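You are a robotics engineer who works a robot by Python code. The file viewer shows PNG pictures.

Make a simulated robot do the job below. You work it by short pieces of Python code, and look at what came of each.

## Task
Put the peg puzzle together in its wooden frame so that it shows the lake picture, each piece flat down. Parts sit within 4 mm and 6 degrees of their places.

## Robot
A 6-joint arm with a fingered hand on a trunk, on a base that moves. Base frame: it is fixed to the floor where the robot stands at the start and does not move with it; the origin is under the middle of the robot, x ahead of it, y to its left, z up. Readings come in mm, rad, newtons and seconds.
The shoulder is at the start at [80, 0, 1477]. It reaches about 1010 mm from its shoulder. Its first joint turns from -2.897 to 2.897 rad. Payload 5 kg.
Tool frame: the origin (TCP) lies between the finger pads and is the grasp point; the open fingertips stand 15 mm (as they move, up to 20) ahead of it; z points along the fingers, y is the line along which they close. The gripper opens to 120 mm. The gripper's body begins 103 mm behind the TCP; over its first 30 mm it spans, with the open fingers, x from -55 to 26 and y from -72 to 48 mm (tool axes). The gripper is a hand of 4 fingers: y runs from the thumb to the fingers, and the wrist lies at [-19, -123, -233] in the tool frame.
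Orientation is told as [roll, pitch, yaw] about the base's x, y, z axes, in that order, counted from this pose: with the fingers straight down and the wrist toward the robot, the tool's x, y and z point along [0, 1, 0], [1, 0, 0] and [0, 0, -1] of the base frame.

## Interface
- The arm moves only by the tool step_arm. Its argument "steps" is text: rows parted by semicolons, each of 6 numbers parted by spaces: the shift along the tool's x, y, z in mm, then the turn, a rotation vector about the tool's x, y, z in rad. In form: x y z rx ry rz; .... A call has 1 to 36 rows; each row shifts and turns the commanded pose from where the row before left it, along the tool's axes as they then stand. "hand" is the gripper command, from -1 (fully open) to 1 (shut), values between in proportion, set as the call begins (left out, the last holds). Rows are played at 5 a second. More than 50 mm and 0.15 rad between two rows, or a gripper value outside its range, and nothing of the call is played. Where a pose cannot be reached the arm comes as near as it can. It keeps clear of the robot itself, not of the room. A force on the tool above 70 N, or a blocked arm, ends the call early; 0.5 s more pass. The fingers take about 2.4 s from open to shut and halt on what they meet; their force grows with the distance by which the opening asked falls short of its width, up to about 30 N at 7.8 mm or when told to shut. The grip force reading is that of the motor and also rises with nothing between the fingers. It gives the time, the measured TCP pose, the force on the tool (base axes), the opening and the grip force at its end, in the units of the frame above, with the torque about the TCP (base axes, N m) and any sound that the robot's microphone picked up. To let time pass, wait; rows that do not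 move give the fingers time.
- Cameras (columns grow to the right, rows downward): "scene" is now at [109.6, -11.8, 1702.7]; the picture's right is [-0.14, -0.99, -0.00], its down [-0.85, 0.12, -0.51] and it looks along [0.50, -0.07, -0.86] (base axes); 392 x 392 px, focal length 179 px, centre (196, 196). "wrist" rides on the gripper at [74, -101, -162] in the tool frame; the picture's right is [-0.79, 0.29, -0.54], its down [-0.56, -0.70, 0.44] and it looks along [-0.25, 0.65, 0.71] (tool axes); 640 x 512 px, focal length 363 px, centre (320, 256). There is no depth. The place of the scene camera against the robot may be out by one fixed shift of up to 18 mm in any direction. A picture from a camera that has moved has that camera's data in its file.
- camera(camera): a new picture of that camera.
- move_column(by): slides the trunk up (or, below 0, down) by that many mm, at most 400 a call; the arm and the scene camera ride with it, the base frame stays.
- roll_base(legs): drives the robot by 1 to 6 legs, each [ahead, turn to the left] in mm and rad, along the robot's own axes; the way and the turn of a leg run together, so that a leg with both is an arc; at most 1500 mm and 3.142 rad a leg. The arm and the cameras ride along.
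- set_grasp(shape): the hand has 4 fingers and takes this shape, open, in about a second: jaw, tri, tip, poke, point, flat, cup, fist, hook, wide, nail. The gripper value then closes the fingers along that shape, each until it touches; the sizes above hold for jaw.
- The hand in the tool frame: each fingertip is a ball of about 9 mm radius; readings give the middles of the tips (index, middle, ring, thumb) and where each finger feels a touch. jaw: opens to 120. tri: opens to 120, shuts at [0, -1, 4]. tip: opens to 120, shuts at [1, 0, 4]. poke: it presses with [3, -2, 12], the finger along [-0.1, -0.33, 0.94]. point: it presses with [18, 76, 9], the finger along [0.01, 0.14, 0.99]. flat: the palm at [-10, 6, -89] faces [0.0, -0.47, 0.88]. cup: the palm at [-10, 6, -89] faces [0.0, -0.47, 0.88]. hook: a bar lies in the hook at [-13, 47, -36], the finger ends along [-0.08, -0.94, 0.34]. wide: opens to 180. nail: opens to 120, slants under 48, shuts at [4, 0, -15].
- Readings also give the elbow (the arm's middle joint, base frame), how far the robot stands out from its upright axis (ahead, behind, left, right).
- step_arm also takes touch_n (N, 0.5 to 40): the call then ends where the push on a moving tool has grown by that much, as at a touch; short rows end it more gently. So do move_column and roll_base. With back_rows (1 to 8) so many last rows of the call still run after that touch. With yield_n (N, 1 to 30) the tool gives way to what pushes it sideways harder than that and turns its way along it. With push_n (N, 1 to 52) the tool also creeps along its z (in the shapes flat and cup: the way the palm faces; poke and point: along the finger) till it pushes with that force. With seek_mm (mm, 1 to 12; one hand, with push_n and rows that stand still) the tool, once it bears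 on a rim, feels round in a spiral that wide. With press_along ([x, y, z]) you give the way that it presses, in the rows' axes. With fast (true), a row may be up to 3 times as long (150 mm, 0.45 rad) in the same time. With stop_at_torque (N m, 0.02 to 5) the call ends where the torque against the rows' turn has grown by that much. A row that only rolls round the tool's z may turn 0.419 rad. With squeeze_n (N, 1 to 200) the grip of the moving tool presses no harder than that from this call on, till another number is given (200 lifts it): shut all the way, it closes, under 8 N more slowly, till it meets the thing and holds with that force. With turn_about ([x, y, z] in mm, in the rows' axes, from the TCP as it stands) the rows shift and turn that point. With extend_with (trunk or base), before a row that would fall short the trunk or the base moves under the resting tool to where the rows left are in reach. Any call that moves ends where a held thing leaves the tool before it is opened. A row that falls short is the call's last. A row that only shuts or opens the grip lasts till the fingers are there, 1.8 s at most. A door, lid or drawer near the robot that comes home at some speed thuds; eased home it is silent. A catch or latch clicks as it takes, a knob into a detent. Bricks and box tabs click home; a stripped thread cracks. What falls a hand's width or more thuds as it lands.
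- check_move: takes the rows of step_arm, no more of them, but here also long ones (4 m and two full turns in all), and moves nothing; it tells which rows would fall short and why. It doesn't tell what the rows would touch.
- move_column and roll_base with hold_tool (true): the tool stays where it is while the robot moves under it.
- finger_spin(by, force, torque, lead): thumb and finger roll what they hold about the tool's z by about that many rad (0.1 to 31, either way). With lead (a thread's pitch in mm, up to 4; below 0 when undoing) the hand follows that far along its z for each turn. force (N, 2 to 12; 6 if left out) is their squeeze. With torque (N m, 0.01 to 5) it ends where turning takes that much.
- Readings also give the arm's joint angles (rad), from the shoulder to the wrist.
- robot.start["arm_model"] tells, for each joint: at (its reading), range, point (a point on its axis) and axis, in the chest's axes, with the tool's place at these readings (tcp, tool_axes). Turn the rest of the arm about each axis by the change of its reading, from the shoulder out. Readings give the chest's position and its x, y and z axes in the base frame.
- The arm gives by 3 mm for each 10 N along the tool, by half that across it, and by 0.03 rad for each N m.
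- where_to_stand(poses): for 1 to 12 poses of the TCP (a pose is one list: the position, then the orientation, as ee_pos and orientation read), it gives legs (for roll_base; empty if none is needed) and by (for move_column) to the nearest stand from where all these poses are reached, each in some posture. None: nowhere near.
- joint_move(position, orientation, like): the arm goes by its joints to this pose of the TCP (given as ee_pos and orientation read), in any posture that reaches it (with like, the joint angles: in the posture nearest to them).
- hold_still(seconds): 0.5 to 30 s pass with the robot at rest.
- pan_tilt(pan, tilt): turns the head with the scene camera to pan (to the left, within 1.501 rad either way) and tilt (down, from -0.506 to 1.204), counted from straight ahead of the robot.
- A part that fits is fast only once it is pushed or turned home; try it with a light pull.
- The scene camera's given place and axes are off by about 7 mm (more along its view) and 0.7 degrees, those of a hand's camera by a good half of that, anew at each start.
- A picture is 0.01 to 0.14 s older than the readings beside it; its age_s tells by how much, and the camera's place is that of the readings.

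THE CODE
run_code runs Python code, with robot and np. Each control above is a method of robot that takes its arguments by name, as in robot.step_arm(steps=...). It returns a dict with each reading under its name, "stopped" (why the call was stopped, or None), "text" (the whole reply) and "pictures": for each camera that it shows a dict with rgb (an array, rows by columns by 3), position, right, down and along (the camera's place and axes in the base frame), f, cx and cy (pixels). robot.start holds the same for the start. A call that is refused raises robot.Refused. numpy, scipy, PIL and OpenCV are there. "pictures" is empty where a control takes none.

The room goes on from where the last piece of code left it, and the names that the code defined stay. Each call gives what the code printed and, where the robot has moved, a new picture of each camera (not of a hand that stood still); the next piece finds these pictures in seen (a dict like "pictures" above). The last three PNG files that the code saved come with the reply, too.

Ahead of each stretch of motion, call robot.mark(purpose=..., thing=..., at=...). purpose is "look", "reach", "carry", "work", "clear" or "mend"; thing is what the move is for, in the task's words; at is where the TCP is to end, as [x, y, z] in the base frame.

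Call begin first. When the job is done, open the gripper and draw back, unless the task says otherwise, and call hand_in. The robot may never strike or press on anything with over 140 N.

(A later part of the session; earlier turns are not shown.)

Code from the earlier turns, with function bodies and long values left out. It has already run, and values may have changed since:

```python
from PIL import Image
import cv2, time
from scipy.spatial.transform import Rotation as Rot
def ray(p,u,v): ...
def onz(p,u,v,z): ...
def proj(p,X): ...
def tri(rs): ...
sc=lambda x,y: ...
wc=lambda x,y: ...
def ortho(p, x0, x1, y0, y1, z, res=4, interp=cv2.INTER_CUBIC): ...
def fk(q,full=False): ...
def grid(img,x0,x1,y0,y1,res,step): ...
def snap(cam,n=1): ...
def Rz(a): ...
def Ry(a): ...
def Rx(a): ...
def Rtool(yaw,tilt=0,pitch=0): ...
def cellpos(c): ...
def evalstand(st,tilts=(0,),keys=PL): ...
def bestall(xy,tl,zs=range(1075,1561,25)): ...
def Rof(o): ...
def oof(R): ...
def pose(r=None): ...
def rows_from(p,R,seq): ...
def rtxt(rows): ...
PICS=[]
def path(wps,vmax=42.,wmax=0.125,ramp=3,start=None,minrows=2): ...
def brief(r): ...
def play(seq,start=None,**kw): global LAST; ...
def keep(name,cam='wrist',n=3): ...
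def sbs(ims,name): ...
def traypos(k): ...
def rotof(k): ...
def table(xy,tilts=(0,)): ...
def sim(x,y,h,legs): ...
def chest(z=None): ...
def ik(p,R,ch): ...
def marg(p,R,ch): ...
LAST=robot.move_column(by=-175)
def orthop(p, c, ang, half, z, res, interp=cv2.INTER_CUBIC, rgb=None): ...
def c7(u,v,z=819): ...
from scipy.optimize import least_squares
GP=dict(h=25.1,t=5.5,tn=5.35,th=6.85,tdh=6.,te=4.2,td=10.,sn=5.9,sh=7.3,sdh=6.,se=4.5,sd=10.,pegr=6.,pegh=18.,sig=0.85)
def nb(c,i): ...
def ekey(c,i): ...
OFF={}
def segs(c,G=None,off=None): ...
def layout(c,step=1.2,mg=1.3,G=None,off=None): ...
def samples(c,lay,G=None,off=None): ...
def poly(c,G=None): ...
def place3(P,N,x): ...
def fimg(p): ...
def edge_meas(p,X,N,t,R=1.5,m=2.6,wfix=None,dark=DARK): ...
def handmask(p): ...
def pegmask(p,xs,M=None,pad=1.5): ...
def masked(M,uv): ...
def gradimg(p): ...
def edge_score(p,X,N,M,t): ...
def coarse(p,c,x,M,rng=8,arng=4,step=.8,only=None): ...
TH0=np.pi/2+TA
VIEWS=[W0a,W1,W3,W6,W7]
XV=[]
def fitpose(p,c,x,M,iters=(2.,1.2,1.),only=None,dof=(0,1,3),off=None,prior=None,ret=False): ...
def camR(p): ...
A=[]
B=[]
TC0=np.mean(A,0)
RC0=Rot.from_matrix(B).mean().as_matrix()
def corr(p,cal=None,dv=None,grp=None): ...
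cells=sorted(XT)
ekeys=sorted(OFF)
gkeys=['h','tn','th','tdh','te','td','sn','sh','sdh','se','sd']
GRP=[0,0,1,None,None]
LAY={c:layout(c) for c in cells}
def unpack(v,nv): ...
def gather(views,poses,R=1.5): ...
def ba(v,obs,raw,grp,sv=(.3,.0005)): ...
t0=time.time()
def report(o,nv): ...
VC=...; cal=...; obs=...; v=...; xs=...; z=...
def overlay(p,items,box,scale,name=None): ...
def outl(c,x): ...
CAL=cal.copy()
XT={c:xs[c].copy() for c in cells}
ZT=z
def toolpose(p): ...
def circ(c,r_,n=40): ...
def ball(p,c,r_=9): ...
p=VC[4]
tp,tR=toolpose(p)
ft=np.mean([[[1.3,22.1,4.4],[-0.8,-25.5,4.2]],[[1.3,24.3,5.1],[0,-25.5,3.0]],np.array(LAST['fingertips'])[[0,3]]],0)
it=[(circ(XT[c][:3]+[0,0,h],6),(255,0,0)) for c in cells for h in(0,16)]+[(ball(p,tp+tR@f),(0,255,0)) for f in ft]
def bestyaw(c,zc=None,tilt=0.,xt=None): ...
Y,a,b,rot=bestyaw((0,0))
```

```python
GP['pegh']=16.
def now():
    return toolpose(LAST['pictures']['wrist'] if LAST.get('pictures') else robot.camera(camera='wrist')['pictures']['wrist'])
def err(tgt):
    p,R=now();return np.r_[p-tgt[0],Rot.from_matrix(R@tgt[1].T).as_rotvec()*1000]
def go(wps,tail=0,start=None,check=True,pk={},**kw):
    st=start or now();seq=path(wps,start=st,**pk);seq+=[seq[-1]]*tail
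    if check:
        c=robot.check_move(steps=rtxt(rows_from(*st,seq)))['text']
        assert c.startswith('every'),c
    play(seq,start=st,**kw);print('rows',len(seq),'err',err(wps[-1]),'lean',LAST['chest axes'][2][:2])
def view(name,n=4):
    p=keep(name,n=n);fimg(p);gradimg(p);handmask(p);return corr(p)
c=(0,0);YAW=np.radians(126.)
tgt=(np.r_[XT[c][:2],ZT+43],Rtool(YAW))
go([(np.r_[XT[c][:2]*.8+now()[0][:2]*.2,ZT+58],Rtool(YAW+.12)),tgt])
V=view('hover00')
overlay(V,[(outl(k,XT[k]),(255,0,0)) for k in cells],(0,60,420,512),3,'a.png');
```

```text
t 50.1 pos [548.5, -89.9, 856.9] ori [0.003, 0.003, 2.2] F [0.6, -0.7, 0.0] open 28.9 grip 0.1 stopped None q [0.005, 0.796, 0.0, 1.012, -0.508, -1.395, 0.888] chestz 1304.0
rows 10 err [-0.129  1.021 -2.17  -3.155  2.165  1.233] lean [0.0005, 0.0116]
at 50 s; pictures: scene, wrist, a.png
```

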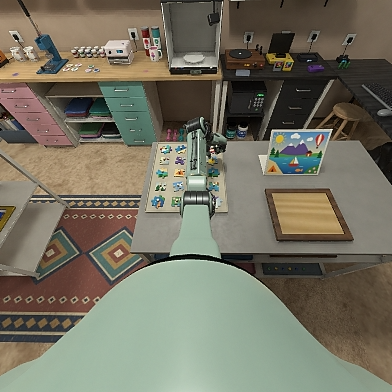

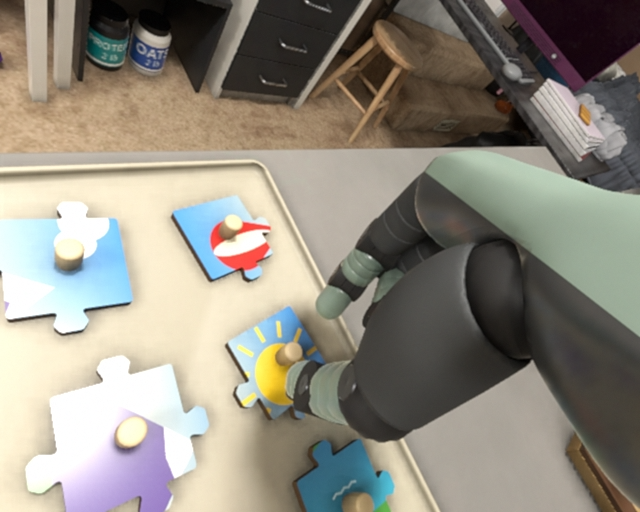

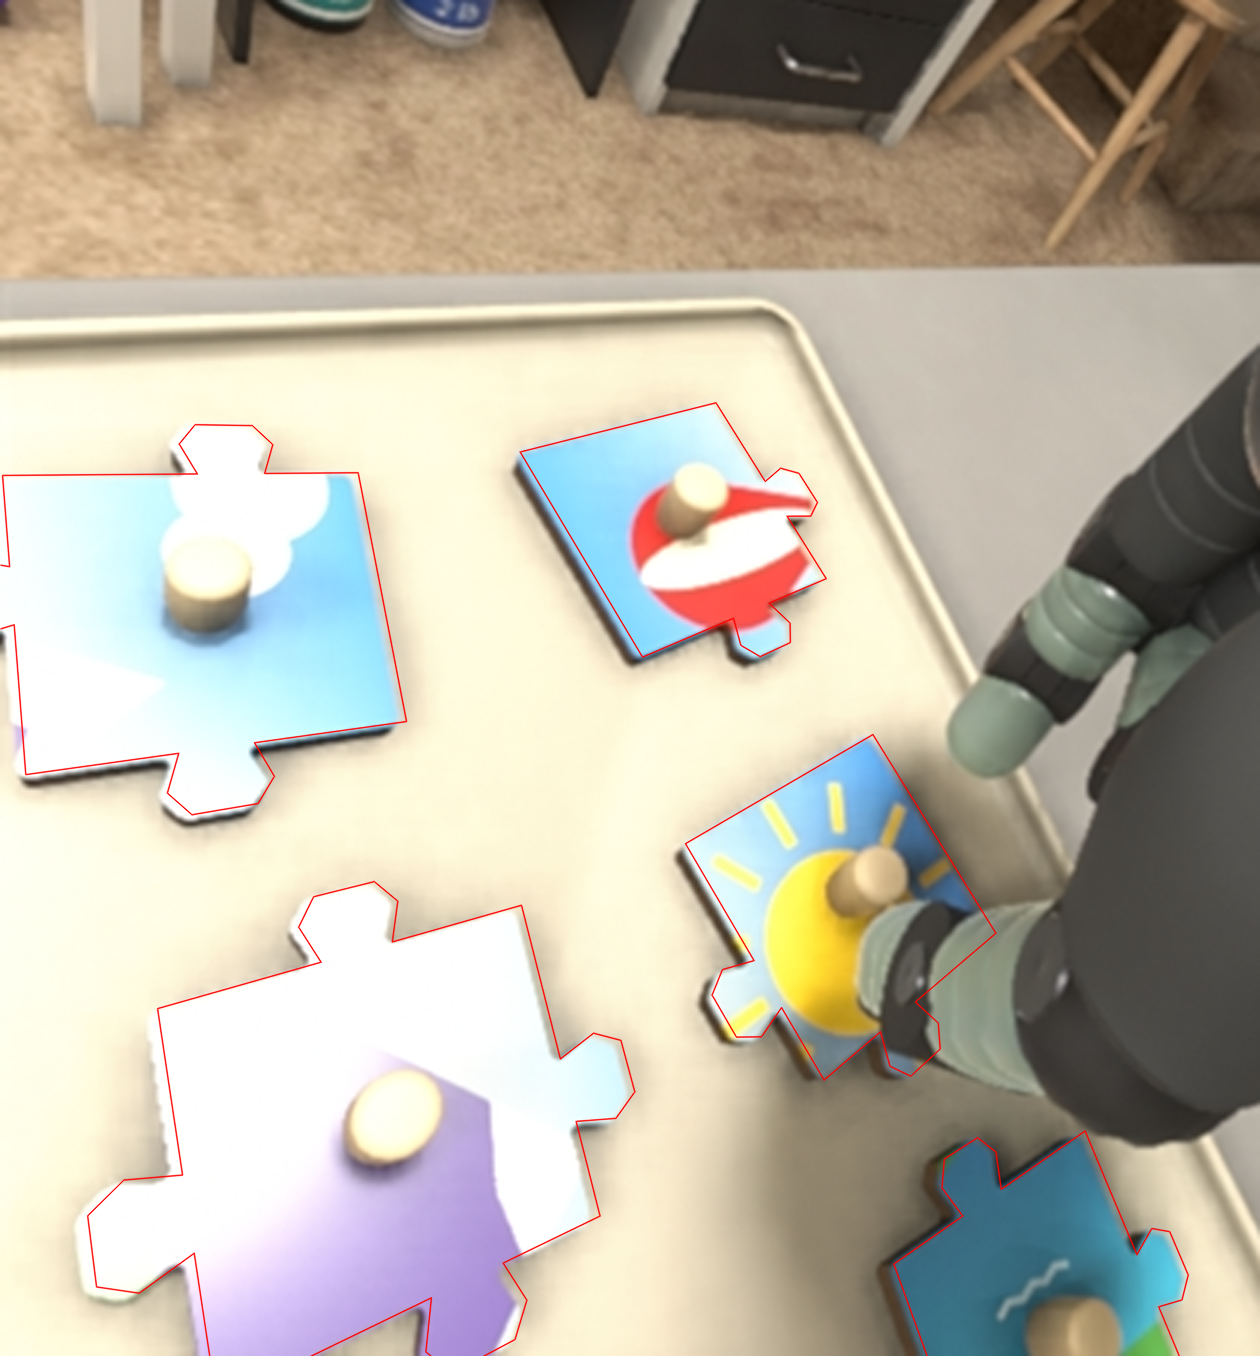

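```python
def refine_view(p,objs,M,Rs=(3.,2.,1.2),sv=(2.,.004),quiet=False):
    """adjust the camera pose (6 dof, with prior) to known objects; objs: list of (X,N,t,wfix)"""
    dv=np.zeros(6)
    for R in Rs:
        q=corr(p,dv=dv);O=[]
        for X,N,t,wf in objs:
            if ((X-q['position'])@q['along']).min()<50: continue
            m=edge_meas(q,X,N,t,R=R,wfix=wf);ok=m['ok']&~masked(M,m['uv'])&(m['sd']<.5)
            O.append((X[ok],m['uv'][ok],m['ni'][ok],m['sd'][ok]))
        X,uv,ni,sd=[np.concatenate(a) for a in zip(*O)]
        f=lambda d:np.r_[((proj(corr(p,dv=d),X)-uv)*ni).sum(1)/sd/2,d/([sv[0]]*3+[sv[1]]*3)]
        o=least_squares(f,dv,loss='soft_l1',f_scale=.5,x_scale=[1]*3+[.003]*3);dv=o.x
    if not quiet: print('view fit n',len(X),'rms px',round(float(np.sqrt(np.mean(np.minimum((o.fun[:-6]*sd*2)**2,1)))),2),'dv',dv*[1,1,1,1e3,1e3,1e3])
    return corr(p,dv=dv),dv
def pobj(c,x):
    P,N,si,kn=samples(c,LAY[c]);return (*place3(P,N,x),GP['t'],None)
raw=PICS[-1];M=pegmask(V,XT.values(),handmask(V).copy())
q,dv8=refine_view(raw,[pobj(k,XT[k]) for k in cells],M,Rs=(4,4,3,2,1.2))
VIEWS.append(raw);GRP=[None]*6;VC.append(q)
obs=gather(VC,[XT]*6)
v=np.r_[v,dv8]
for it in range(2):
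    o=ba(v,obs,VIEWS,GRP,sv=(.8,.001));v=o.x;cal,z,gr,G,of,xs,dv=report(o,6);GP.update({k:G[k] for k in gkeys});OFF.update(of)
    VC=[corr(p,cal,dv[i]) for i,p in enumerate(VIEWS)]
    obs=gather(VC,[xs]*6,R=1.5)
for p,q in zip(VIEWS,VC):
    if 'ee' in p:
        t,R=p['ee'];t2,R2=toolpose(p);print(p['name'],'ee-camtool',t-t2,Rot.from_matrix(R@R2.T).as_rotvec()*1e3,' fit-reported',q['position']-corr(p,cal)['position'],Rot.from_matrix(camR(q)@camR(corr(p,cal)).T).as_rotvec()*1e3)
overlay(VC[-1],[(outl(k,xs[k]),(255,0,0)) for k in cells],(0,160,420,512),3.5,'a.png');
```

```text
view fit n 628 rms px 0.4 dv [ 1.23  -0.712  0.565 -1.444 -0.891  0.983]
n 10821 rms 0.5686552219937773 cal [ 0.009 -2.474  1.498  5.79   0.245  2.007] sd [1.678 1.406 2.177 1.255 1.067 1.605 3.107] z 814.610309216029 grp [ 0. -0.  0. -0. -0.  0.]
{'h': 25.89, 'tn': 5.11, 'th': 7.18, 'tdh': 6.42, 'te': 4.38, 'td': 10.44, 'sn': 5.89, 'sh': 7.18, 'sdh': 6.67, 'se': 4.45, 'sd': 10.25}
[[-0.116  0.06   0.117  1.442  1.042 -0.66 ]
 [ 0.376 -0.317 -0.249  0.051  0.252 -0.352]
 [-0.044  0.286  0.211  1.614  1.173  1.478]
 [-0.942  0.208 -0.292 -0.583 -1.095 -1.335]
 [ 0.496 -0.098  0.179 -1.532 -1.588  0.766]
 [ 0.231 -0.315  0.141 -0.766  0.22   0.181]]
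n 10832 rms 0.5693269238261786 cal [ 0.011 -2.478  1.498  5.853  0.258  1.953] sd [1.678 1.406 2.177 1.255 1.067 1.605 3.107] z 814.6422121495796 grp [ 0. -0.  0. -0.  0. -0.]
{'h': 25.88, 'tn': 5.1, 'th': 7.2, 'tdh': 6.47, 'te': 4.36, 'td': 10.43, 'sn': 5.89, 'sh': 7.17, 'sdh': 6.67, 'se': 4.45, 'sd': 10.25}
[[-0.107  0.052  0.109  1.407  1.004 -0.662]
 [ 0.371 -0.328 -0.258 -0.019  0.265 -0.362]
 [-0.033  0.274  0.196  1.552  1.17   1.492]
 [-0.941  0.201 -0.286 -0.601 -1.098 -1.329]
 [ 0.515 -0.11   0.184 -1.552 -1.614  0.766]
 [ 0.196 -0.266  0.162 -0.563  0.278  0.172]]
tray_near ee-camtool [-1.889 -1.152 -0.507] [ 0.656 -0.43   0.95 ]  fit-reported [ 0.171 -0.019  0.531] [-0.417 -0.108  0.128]
drive1 ee-camtool [ 0.234 -0.694  0.702] [-0.003  0.536 -1.757]  fit-reported [-0.191  0.027 -0.277] [-2.03  -1.159 -0.736]
tray_hi ee-camtool [ 0.47  -1.894 -0.293] [-1.258 -1.736  0.967]  fit-reported [ 0.471 -0.797 -0.387] [ 0.016 -1.444  1.116]
tray_lo ee-camtool [-0.904  1.33   0.697] [-1.138 -1.971 -0.907]  fit-reported [-0.275  0.446  0.193] [-1.493 -1.709 -0.672]
hover00 ee-camtool [-1.14  -0.062  1.436] [-1.036 -1.505 -0.349]  fit-reported [-0.167  0.309  0.107] [-0.056 -0.343 -0.55 ]
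at 50 s; pictures: a.png
```

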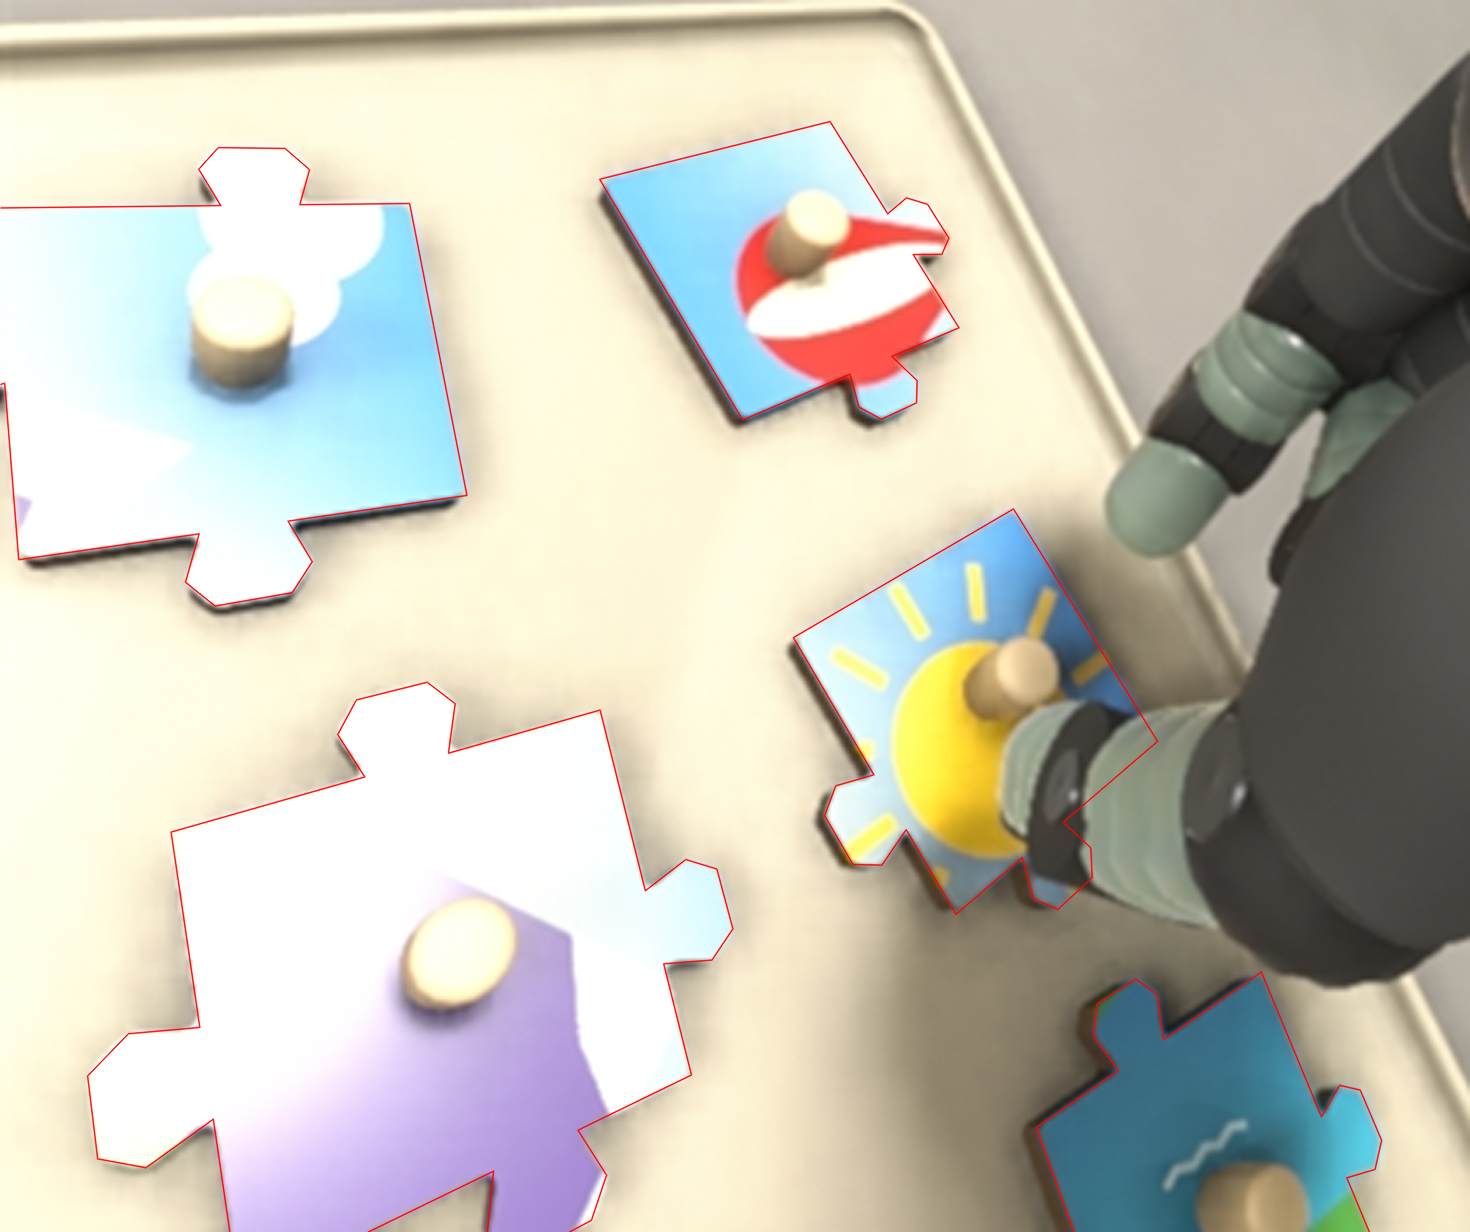

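```python
CAL=cal.copy();XT={c:xs[c].copy() for c in cells};ZT=z;V=VC[-1]
def camtool(q):
    """tool pose implied by a corrected camera pose"""
    Rc=camR(q)@Rot.from_rotvec(CAL[3:]).as_matrix().T;t=q['position']-Rc@CAL[:3];Rt=Rc@RC0.T
    U,_,Vt=np.linalg.svd(Rt);Rt=U@Vt
    return t-Rt@TC0,Rt
PINCH=np.array([.6,-.3,0])
st=camtool(V);print(st[0],now()[0],XT[c])
Rg=Rtool(YAW);pg=np.r_[XT[c][:2],0]-Rg@PINCH
zs=[ZT+h for h in(36,30,25,21,19,18,17,16,15,14,13,12,11,10)]
seq=[(np.r_[pg[:2],z_],Rg) for z_ in zs]
play(seq,start=st,touch_n=2.5);print(LAST['text']);print(now()[0]-[*pg[:2],ZT])
V=view('grasp00')
M=pegmask(V,XT.values(),handmask(V).copy());q,_=refine_view(PICS[-1],[pobj(k,XT[k]) for k in cells],M);print(camtool(q)[0]-[*pg[:2],ZT])
overlay(q,[(outl(k,XT[k]),(255,0,0)) for k in cells],(200,240,420,460),5,'a.png');
```

```text
[549.596 -89.539 855.565] [549.64  -89.838 855.464] [549.051 -91.37  814.642   0.099]
t 53.7 pos [549.9, -91.4, 826.7] ori [0.003, 0.001, 2.2] F [-0.7, 0.3, 1.2] open 28.9 grip 0.2 stopped stopped in row 14: the force on the tool changed by as much as was asked; the commanded pose now lies on the row's line, as far along as the tool got q [0.003, 0.785, 0.0, 0.946, -0.517, -1.328, 0.927] chestz 1303.9
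time: 53.7
ee_pos: [549.9, -91.4, 826.7]
orientation: [0.003, 0.001, 2.2]
ft_force: [-0.7, 0.3, 1.2]
moment: [0.06, 0.02, 0.01]
opening: 28.9
grip_force: 0.2
shape: tip
fingertips: [[1.3, 24.3, 5.1], [-11.3, -4.3, -55.1], [-32.8, -9.0, -66.4], [0.0, -25.5, 3.0]]
touch: [[3.2, 25.9, 16.1], -, -, -]
joint angles: [0.003, 0.785, 0.0, 0.946, -0.517, -1.328, 0.927]
elbow: [979.6, -200.5, 1041.0]
joints allow a turn about the tool's z of: [0.349, -1.745]
trunk travel left (down, up): [-582.0, 258.0]
robot x, y, heading: [1372.3, -217.3, 3.117]
stands out: [878.0, 296.0, 338.0, 340.0]
chest position: [1373.8, -200.6, 1303.9]
chest axes: [[-0.9995, 0.0315, 0.0002], [-0.0315, -0.9994, 0.0116], [0.0006, 0.0116, 0.9999]]
head pan, tilt: [0.0, 1.0]
stopped in row 14: the force on the tool changed by as much as was asked; the commanded pose now lies on the row's line, as far along as the tool got
[ 0.105 -0.165 12.721]
view fit n 589 rms px 0.31 dv [-0.265  0.409  0.504 -0.542  0.526 -1.629]
[ 0.422 -0.027 12.1  ]
at 54 s; pictures: scene, wrist, a.png
```

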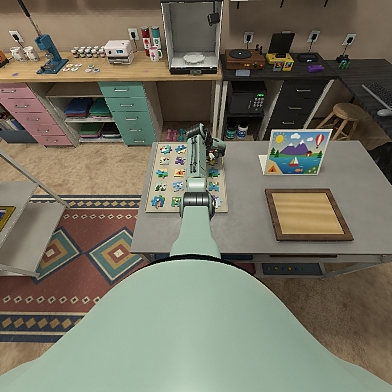

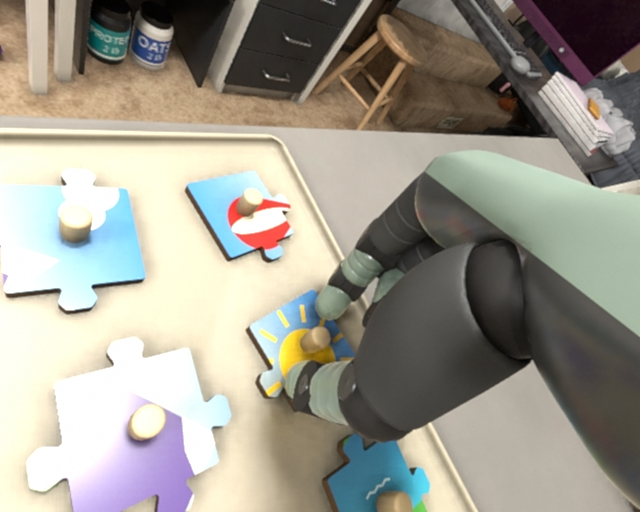

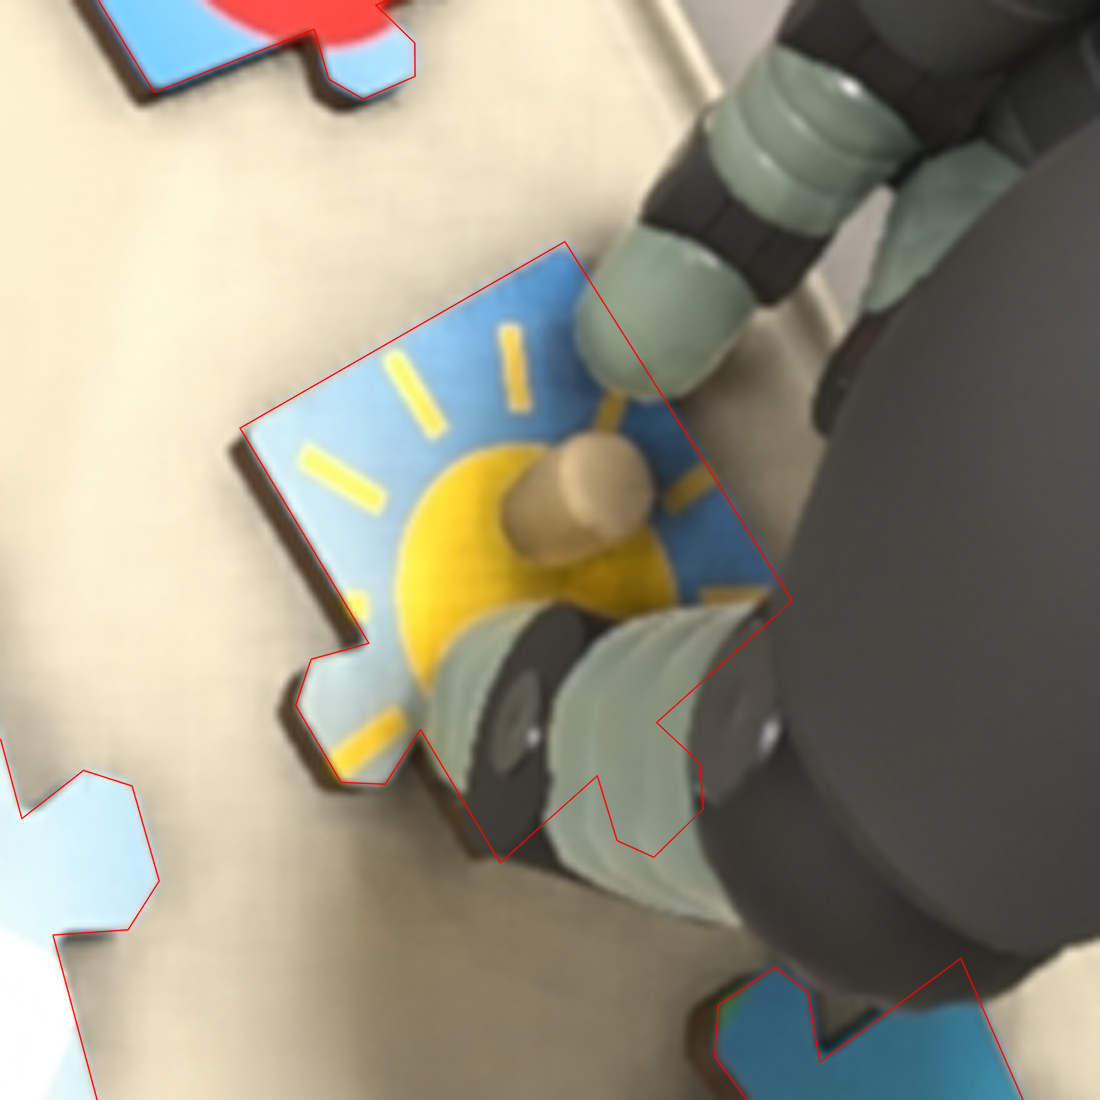

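```python
tp,tR=camtool(q)
for f in ft: print(proj(q,tp+tR@f))
print(proj(q,XT[c][:3]+[0,0,9]))
for (u,v_),f in zip(((328.8,306.6),(301,378)),ft):
    o_,d=ray(q,u,v_);o_=tR.T@(o_-tp);d=tR.T@d
    for zz in (f[2],f[2]-1.5): print(o_+d*(zz-o_[2])/d[2])
print(tR.T@(XT[c][:3]-tp))
it=[(ball(q,tp+tR@f,8),(0,255,0)) for f in ft]+[(circ(XT[c][:3]+[0,0,h],r_),(255,0,0)) for h,r_ in((0,5),(16,6))]
overlay(q,it,(270,280,370,420),9,'a.png');
```

```text
[325.165 306.623]
[302.25  383.687]
[315.571 339.649]
[-0.943 25.079  4.867]
[-0.261 23.962  3.367]
[  1.425 -23.242   3.4  ]
[  2.092 -23.929   1.9  ]
[ 0.891 -0.015 12.103]
at 54 s; pictures: a.png
```

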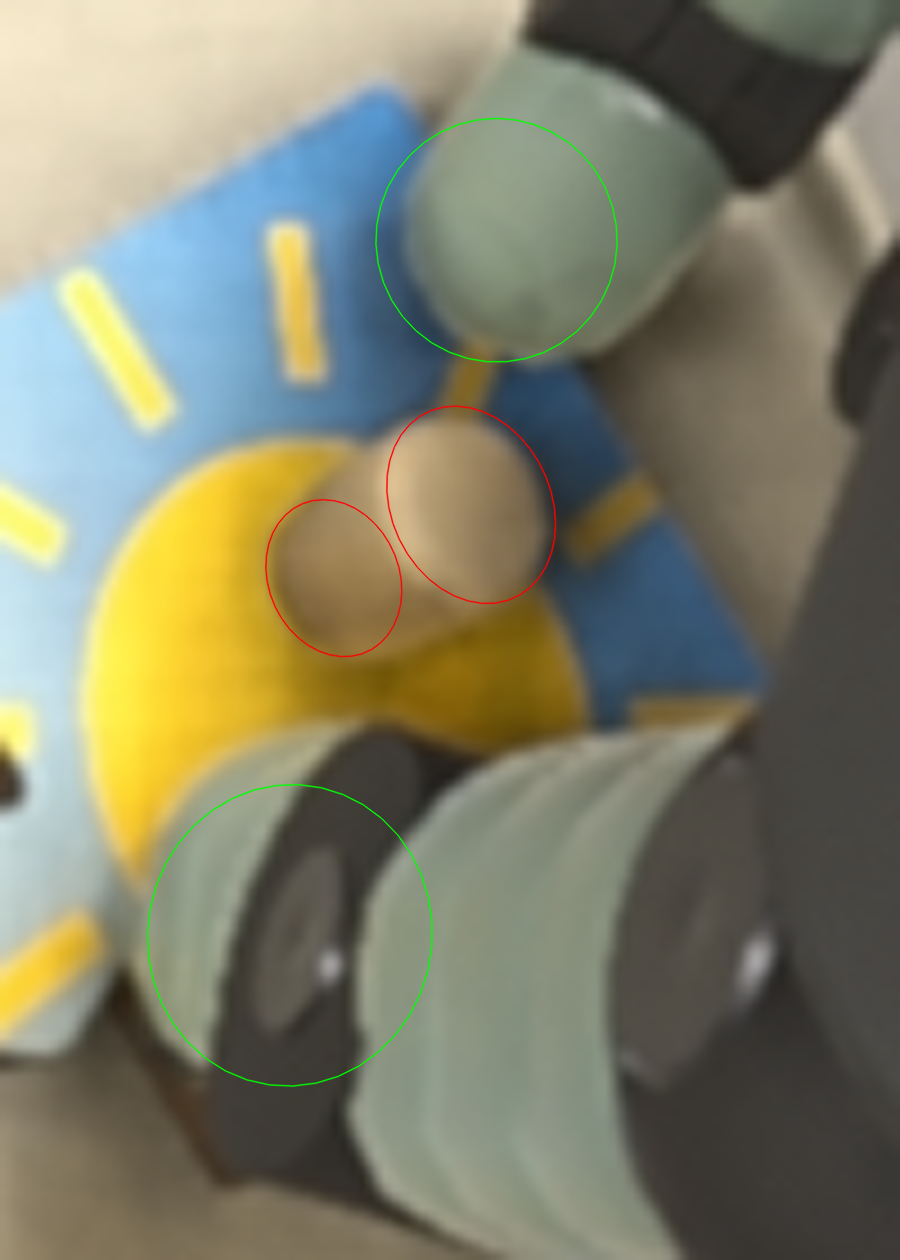

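```python
LAST=robot.step_arm(steps="0 0 -2 0 0 0; 0 0 0 0 0 0; 0 0 0 0 0 0",hand=1,squeeze_n=10);print(LAST['text'])
V=view('closed00')
overlay(V,[(outl(k,XT[k]),(255,0,0)) for k in cells],(200,240,420,460),5,'a.png');
```

```text
time: 54.8
ee_pos: [549.2, -91.7, 829.0]
orientation: [0.003, 0.003, 2.2]
ft_force: [0.5, 0.6, 1.3]
mean force: [-0.28, 0.0, 0.1]
moment: [0.0, -0.02, -0.01]
opening: 5.1
grip_force: 5.3
shape: tip
fingertips: [[1.5, 12.9, 5.5], [-12.3, -4.4, -54.5], [-32.8, -9.0, -66.4], [0.2, -15.2, 4.0]]
touch: [[2.0, 5.2, 5.8], -, -, [0.9, -6.6, 3.8]]
joint angles: [0.005, 0.785, 0.0, 0.953, -0.517, -1.335, 0.923]
elbow: [979.6, -200.5, 1041.0]
joints allow a turn about the tool's z of: [0.349, -1.745]
trunk travel left (down, up): [-582.0, 258.0]
robot x, y, heading: [1372.3, -217.3, 3.117]
stands out: [877.0, 296.0, 338.0, 340.0]
chest position: [1373.8, -200.5, 1304.0]
chest axes: [[-0.9995, 0.0315, 0.0002], [-0.0315, -0.9994, 0.0116], [0.0006, 0.0116, 0.9999]]
head pan, tilt: [0.0, 1.0]
at 55 s; pictures: scene, wrist, a.png
```

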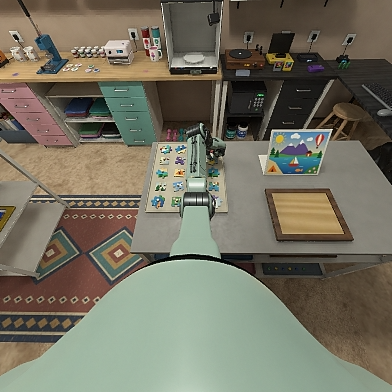

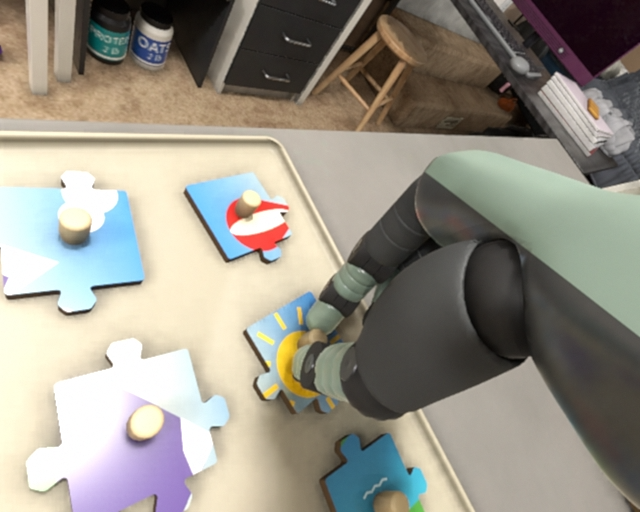

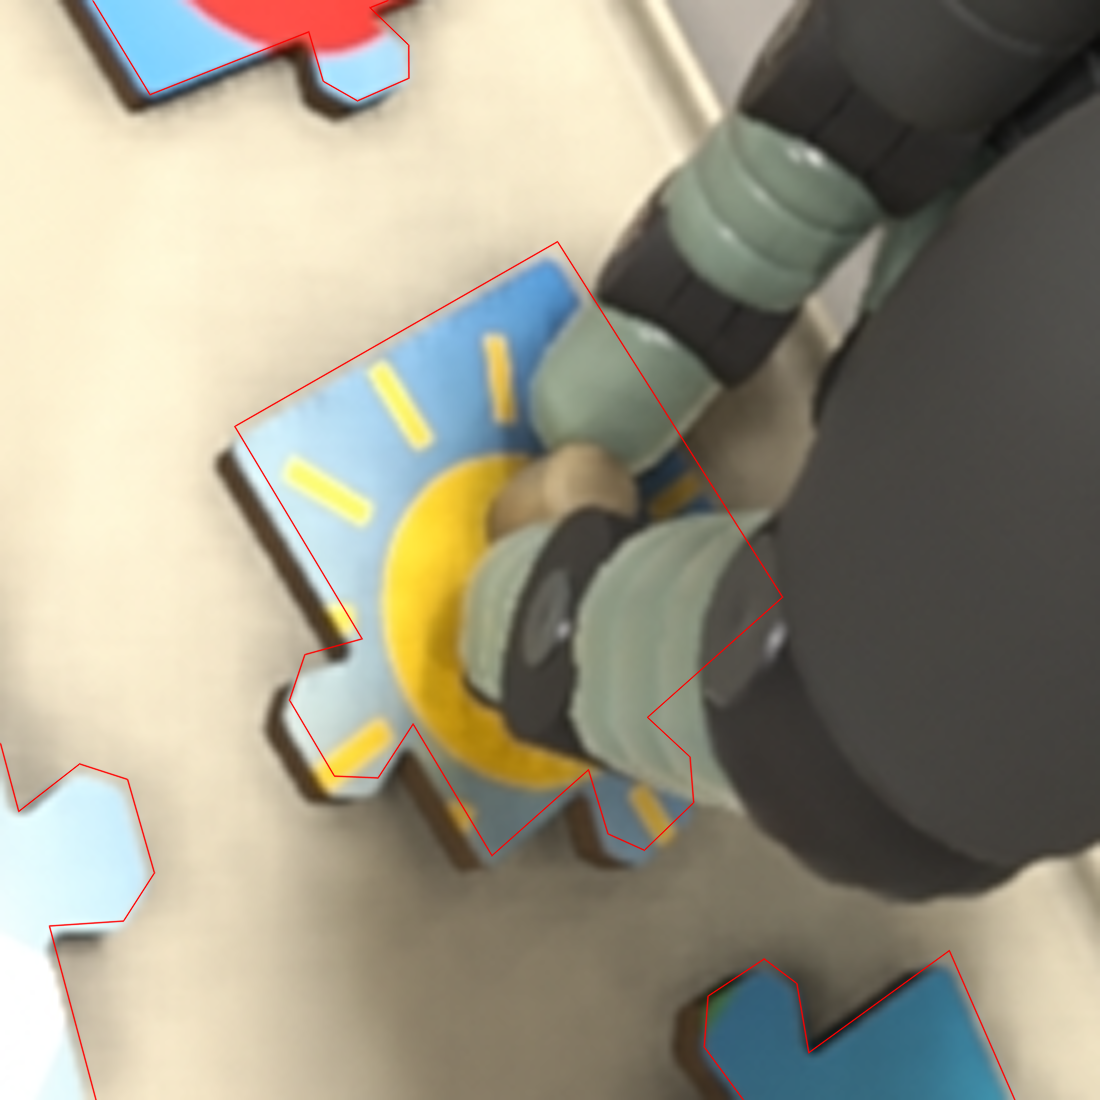

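```python
S8=keep('scene_work','scene',8)
# correct the scene camera on the tray pieces by matching with the wrist mosaic
ref=ortho(VC[3],400,860,-420,-240,ZT,1.).astype(np.float32);ref=cv2.GaussianBlur(ref,(0,0),2)
cur=ortho(S8,400,860,-420,-240,ZT,1.).astype(np.float32)
f_=lambda a:(a[80:,:,0]-a[80:,:,2]).copy()
print(cv2.phaseCorrelate(f_(ref),f_(cur),cv2.createHanningWindow(f_(ref).shape[::-1],cv2.CV_32F)))
I=np.array(grid(ortho(S8,740,1080,100,500,ZT,3.),740,1080,100,500,3.,50))
sbs([I,np.hstack([ref,cur]).astype(np.uint8)],'a.png')
```

```text
((-66.86881359018079, -112.66271743892804), -0.09691845885029546)
at 55 s; pictures: a.png
```

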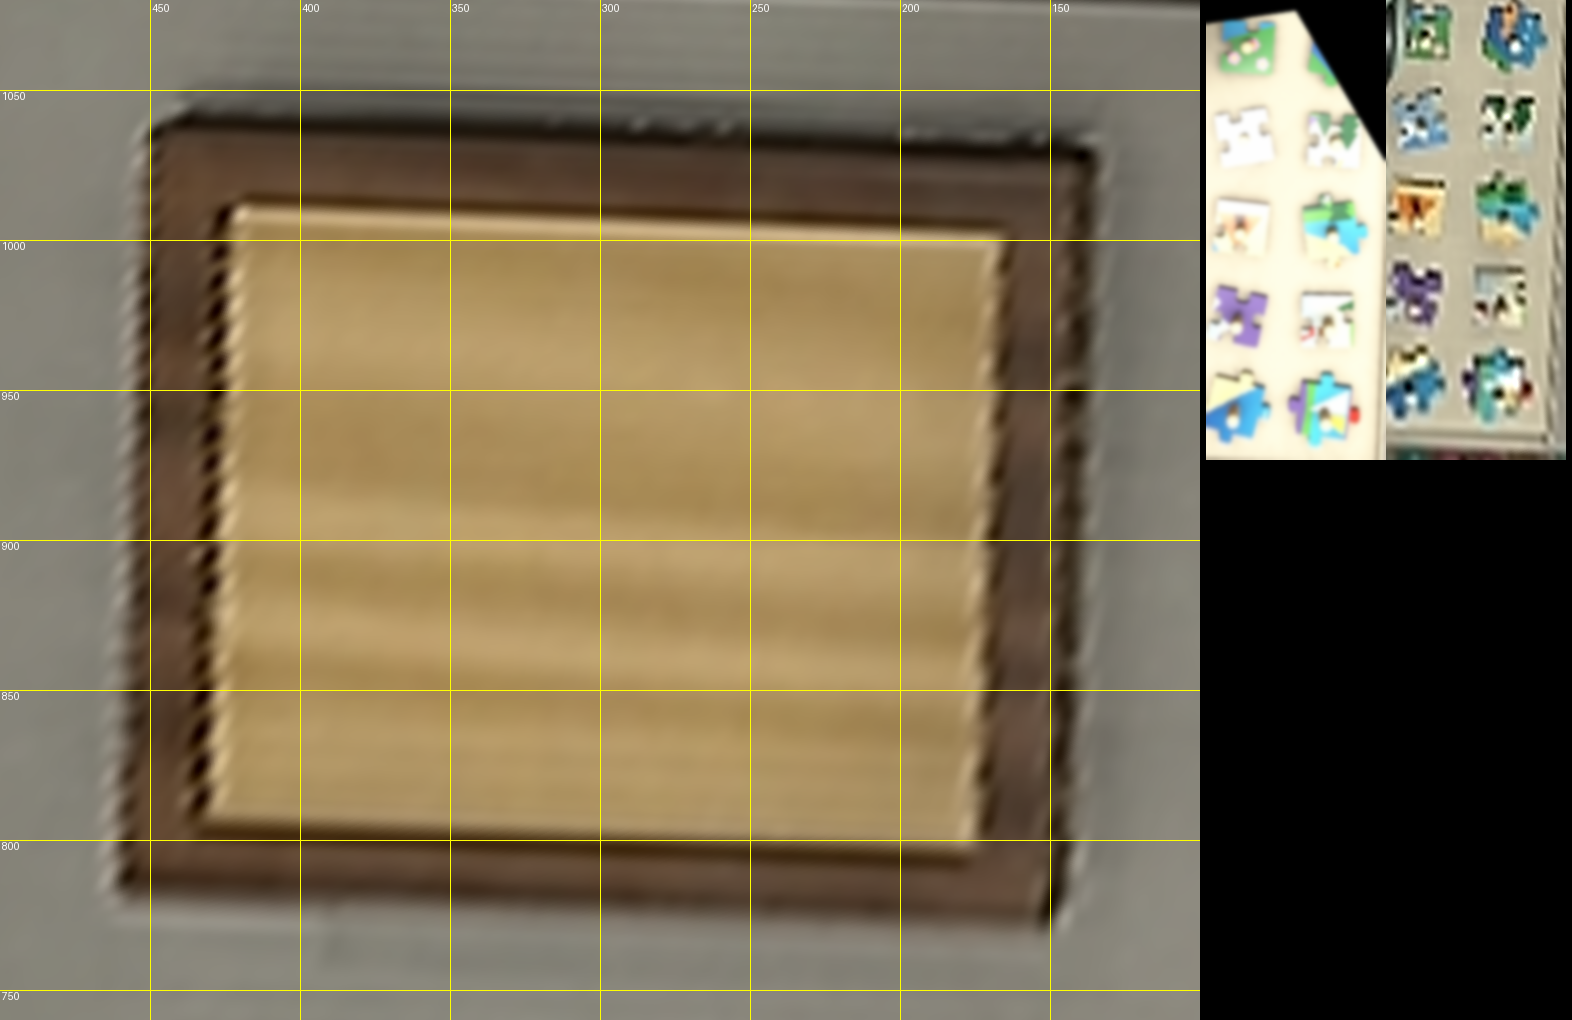

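```python
robot.mark(purpose="carry",thing="sun piece",at=[803,191,829])
p0,R0c=now();Y1=YAW+np.radians(82.6)
go([(p0+[0,0,28],Rtool(YAW)),(np.array([630,-55,ZT+62]),Rtool(YAW+.35)),(np.array([760,60,ZT+62]),Rtool(YAW+1.0)),(np.array([803,191,ZT+52]),Rtool(Y1))])
print(LAST['text'])
V=view('frame1',6)
grid(ortho(V,740,960,100,330,ZT,5.),740,960,100,330,5.,50).save('a.png')
```

```text
t 58.7 pos [803.3, 190.0, 867.8] ori [-0.002, 0.004, -2.649] F [-0.6, 0.2, -0.6] open 6.6 grip 9.5 stopped None q [0.84, 0.663, 0.0, 1.314, 0.634, -1.768, -1.173] chestz 1304.0
rows 16 err [ 0.278  0.729  1.845  4.015  1.296 -7.272] lean [0.0004, 0.0119]
time: 58.7
ee_pos: [803.3, 190.0, 867.8]
orientation: [-0.002, 0.004, -2.649]
ft_force: [-0.6, 0.2, -0.6]
moment: [-0.04, -0.01, 0.02]
opening: 6.6
grip_force: 9.5
shape: tip
fingertips: [[1.9, 10.6, 4.9], [-10.8, -2.9, -69.9], [-33.4, -4.9, -78.6], [-0.2, -14.3, 3.6]]
touch: [[1.9, 5.3, 4.9], -, -, [1.8, -6.6, 3.7]]
joint angles: [0.84, 0.663, 0.0, 1.314, 0.634, -1.768, -1.173]
elbow: [1109.1, 3.2, 1007.7]
joints allow a turn about the tool's z of: [2.793, -0.873]
trunk travel left (down, up): [-582.0, 258.0]
robot x, y, heading: [1372.4, -217.3, 3.117]
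stands out: [647.0, 296.0, 338.0, 530.0]
chest position: [1373.6, -200.2, 1304.0]
chest axes: [[-0.9995, 0.0316, 0.0001], [-0.0316, -0.9994, 0.0119], [0.0004, 0.0119, 0.9999]]
head pan, tilt: [0.0, 1.0]
at 59 s; pictures: scene, wrist, a.png
```

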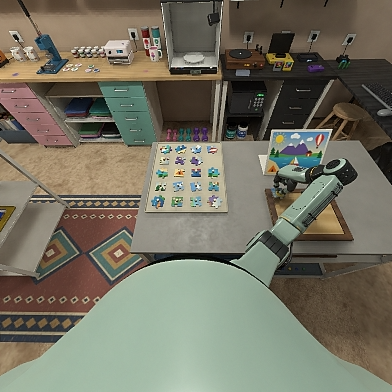

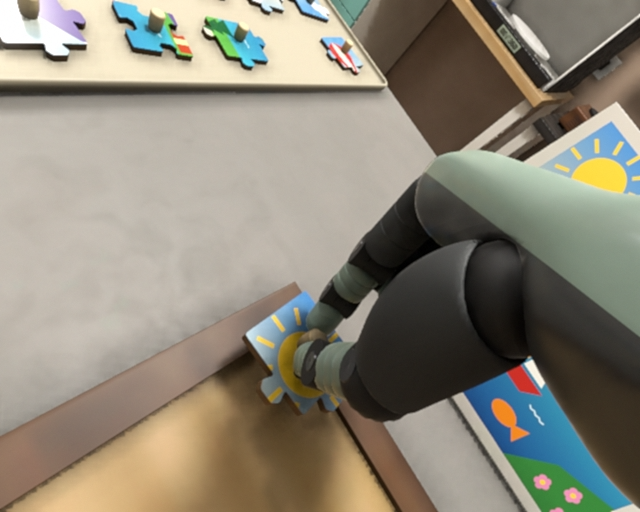

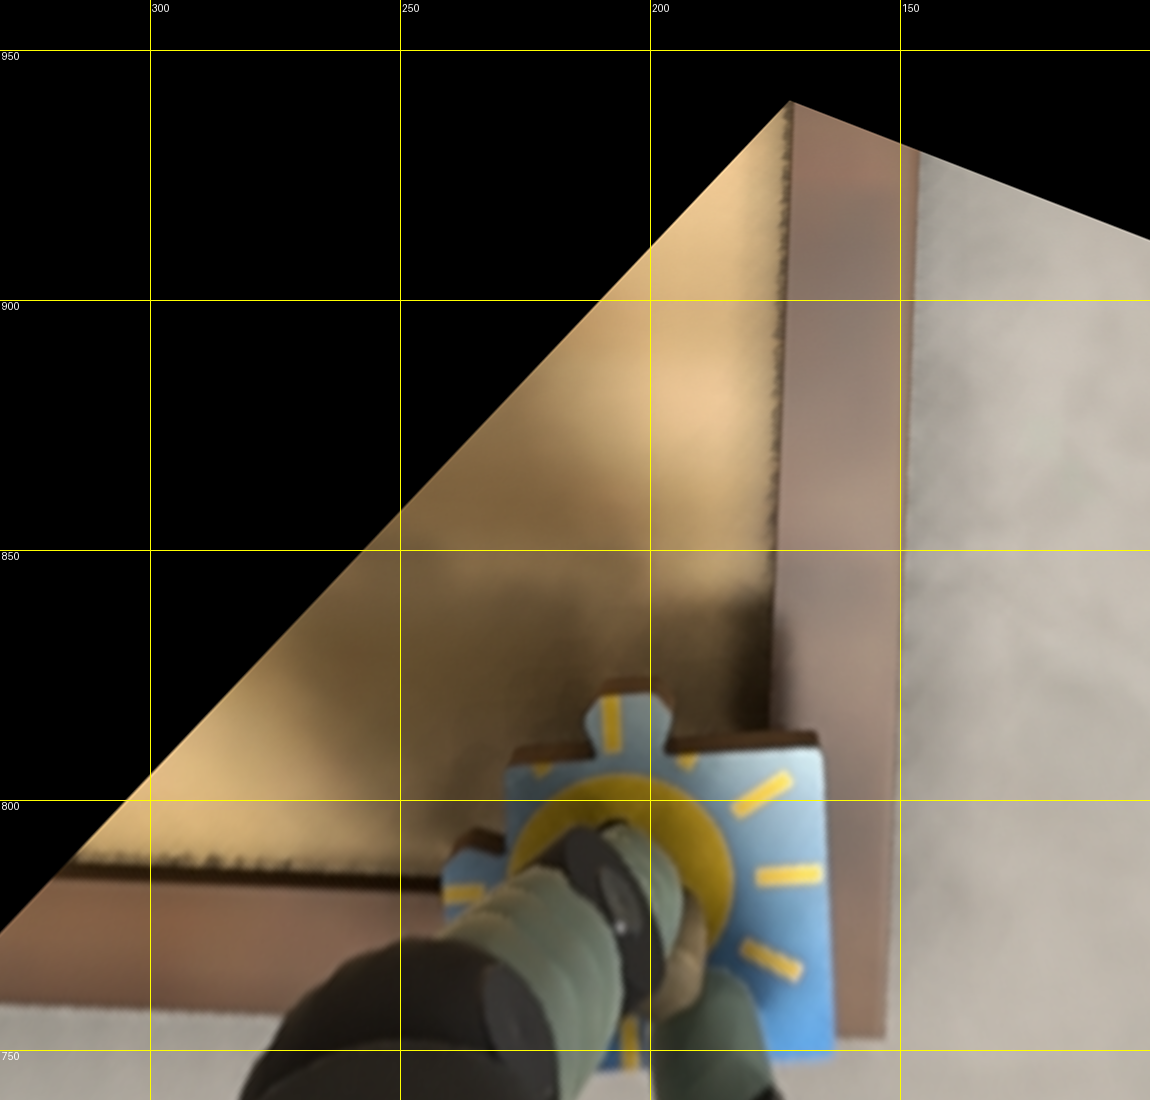

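```python
HANDC=np.array([(640,190),(560,170),(500,147),(455,145),(425,165),(400,195),(368,225),(345,258),(322,285),(314,303),(303,314),(303,328),(296,338),(294,350),(290,364),(293,378),(304,391),(325,396),(343,402),(362,420),(385,425),(420,414),(470,392),(520,372),(545,400),(600,470),(640,512)])
def closedmask():
    M=np.zeros((512,640),np.uint8);cv2.fillPoly(M,[HANDC.astype(np.int32)],1);return M
MC=closedmask()
def fit_held(q,c,x0,M=None,Rs=(4,3,2,1.2,1.),pri=(3.,.05),quiet=False):
    M=MC if M is None else M
    x=np.array(x0,float);P,N,si,kn=samples(c,layout(c,.7,1.));xp=x.copy()
    for R in Rs:
        X,NN=place3(P,N,x);m=edge_meas(q,X,NN,GP['t'],R=R,dark=np.array([60,45,30.]));ok=m['ok']&~masked(M,m['uv'])&(m['sd']<.5)
        f=lambda xx:np.r_[((proj(q,place3(P[ok],None,xx)[0])-m['uv'][ok])*m['ni'][ok]).sum(1)/m['sd'][ok]/2,(xx[2]-xp[2])/pri[0],xx[4:]/pri[1]]
        o=least_squares(f,x,loss='soft_l1',f_scale=.5,x_scale=[1,1,1,.03,.03,.03]);x=o.x
    sd=np.sqrt(np.diag(np.linalg.pinv(o.jac.T@o.jac)));rms=np.sqrt(np.mean(np.minimum((o.fun[:-3]*m['sd'][ok]*2)**2,1)))
    if not quiet: print('held n',ok.sum(),'rms px %.2f'%rms,'x',x[:3],'deg',np.degrees(x[3:]),'sd',sd[:3],np.degrees(sd[3:]))
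    return x,m['uv'][ok]
def held_guess(q,c,th,h=14.5):
    tp,tR=camtool(q);x=np.r_[tp+tR@[.9,-1.3,h],th]
    b=coarse(q,c,x,MC,rng=2.5,arng=9,step=.5)
    return np.r_[b[1],0,0]
def dots(I,uv,box,scale,col=(0,255,0)):
    for u,v_ in (uv-np.array(box[:2]))*scale: cv2.circle(I,(int(u),int(v_)),1,col,-1)
    return I
# the piece right after closing, still on the tray
Vc=corr(PICS[-3]);print(PICS[-3]['name'])
Vc,_=refine_view(PICS[-3],[pobj(k,XT[k]) for k in cells if k!=c],pegmask(Vc,XT.values(),MC.copy()))
xc,_=fit_held(Vc,c,held_guess(Vc,c,XT[c][3]));print(XT[c],np.degrees(XT[c][3]))
V,_=refine_view(PICS[-1],[pobj(k,XT[k]) for k in cells if k!=c],pegmask(V,XT.values(),MC.copy()),sv=(.5,.0012))
xh,uvh=fit_held(V,c,held_guess(V,c,TH0));tp,tR=camtool(V);print('in tool',tR.T@(xh[:3]-tp))
box=(220,270,370,430);Image.fromarray(dots(overlay(V,[(outl(c,xh),(255,0,0))],box,7),uvh,box,7)).save('a.png')
```

```text
closed00
view fit n 518 rms px 0.29 dv [-0.008 -0.573  0.769  0.146  1.268 -0.855]
held n 200 rms px 0.17 x [549.724 -91.865 814.155] deg [ 5.889  0.248 -0.263] sd [0.03  0.143 0.211] [0.09  0.213 0.197]
[549.051 -91.37  814.642   0.099] 5.657272843193122
view fit n 545 rms px 0.33 dv [-0.094  0.11  -1.505 -0.648 -2.28  -1.909]
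held n 209 rms px 0.18 x [806.711 191.536 855.677] deg [92.647  1.55  -1.707] sd [0.134 0.023 0.197] [0.076 0.177 0.187]
in tool [ 1.23  -1.59  13.549]
at 59 s; pictures: a.png
```

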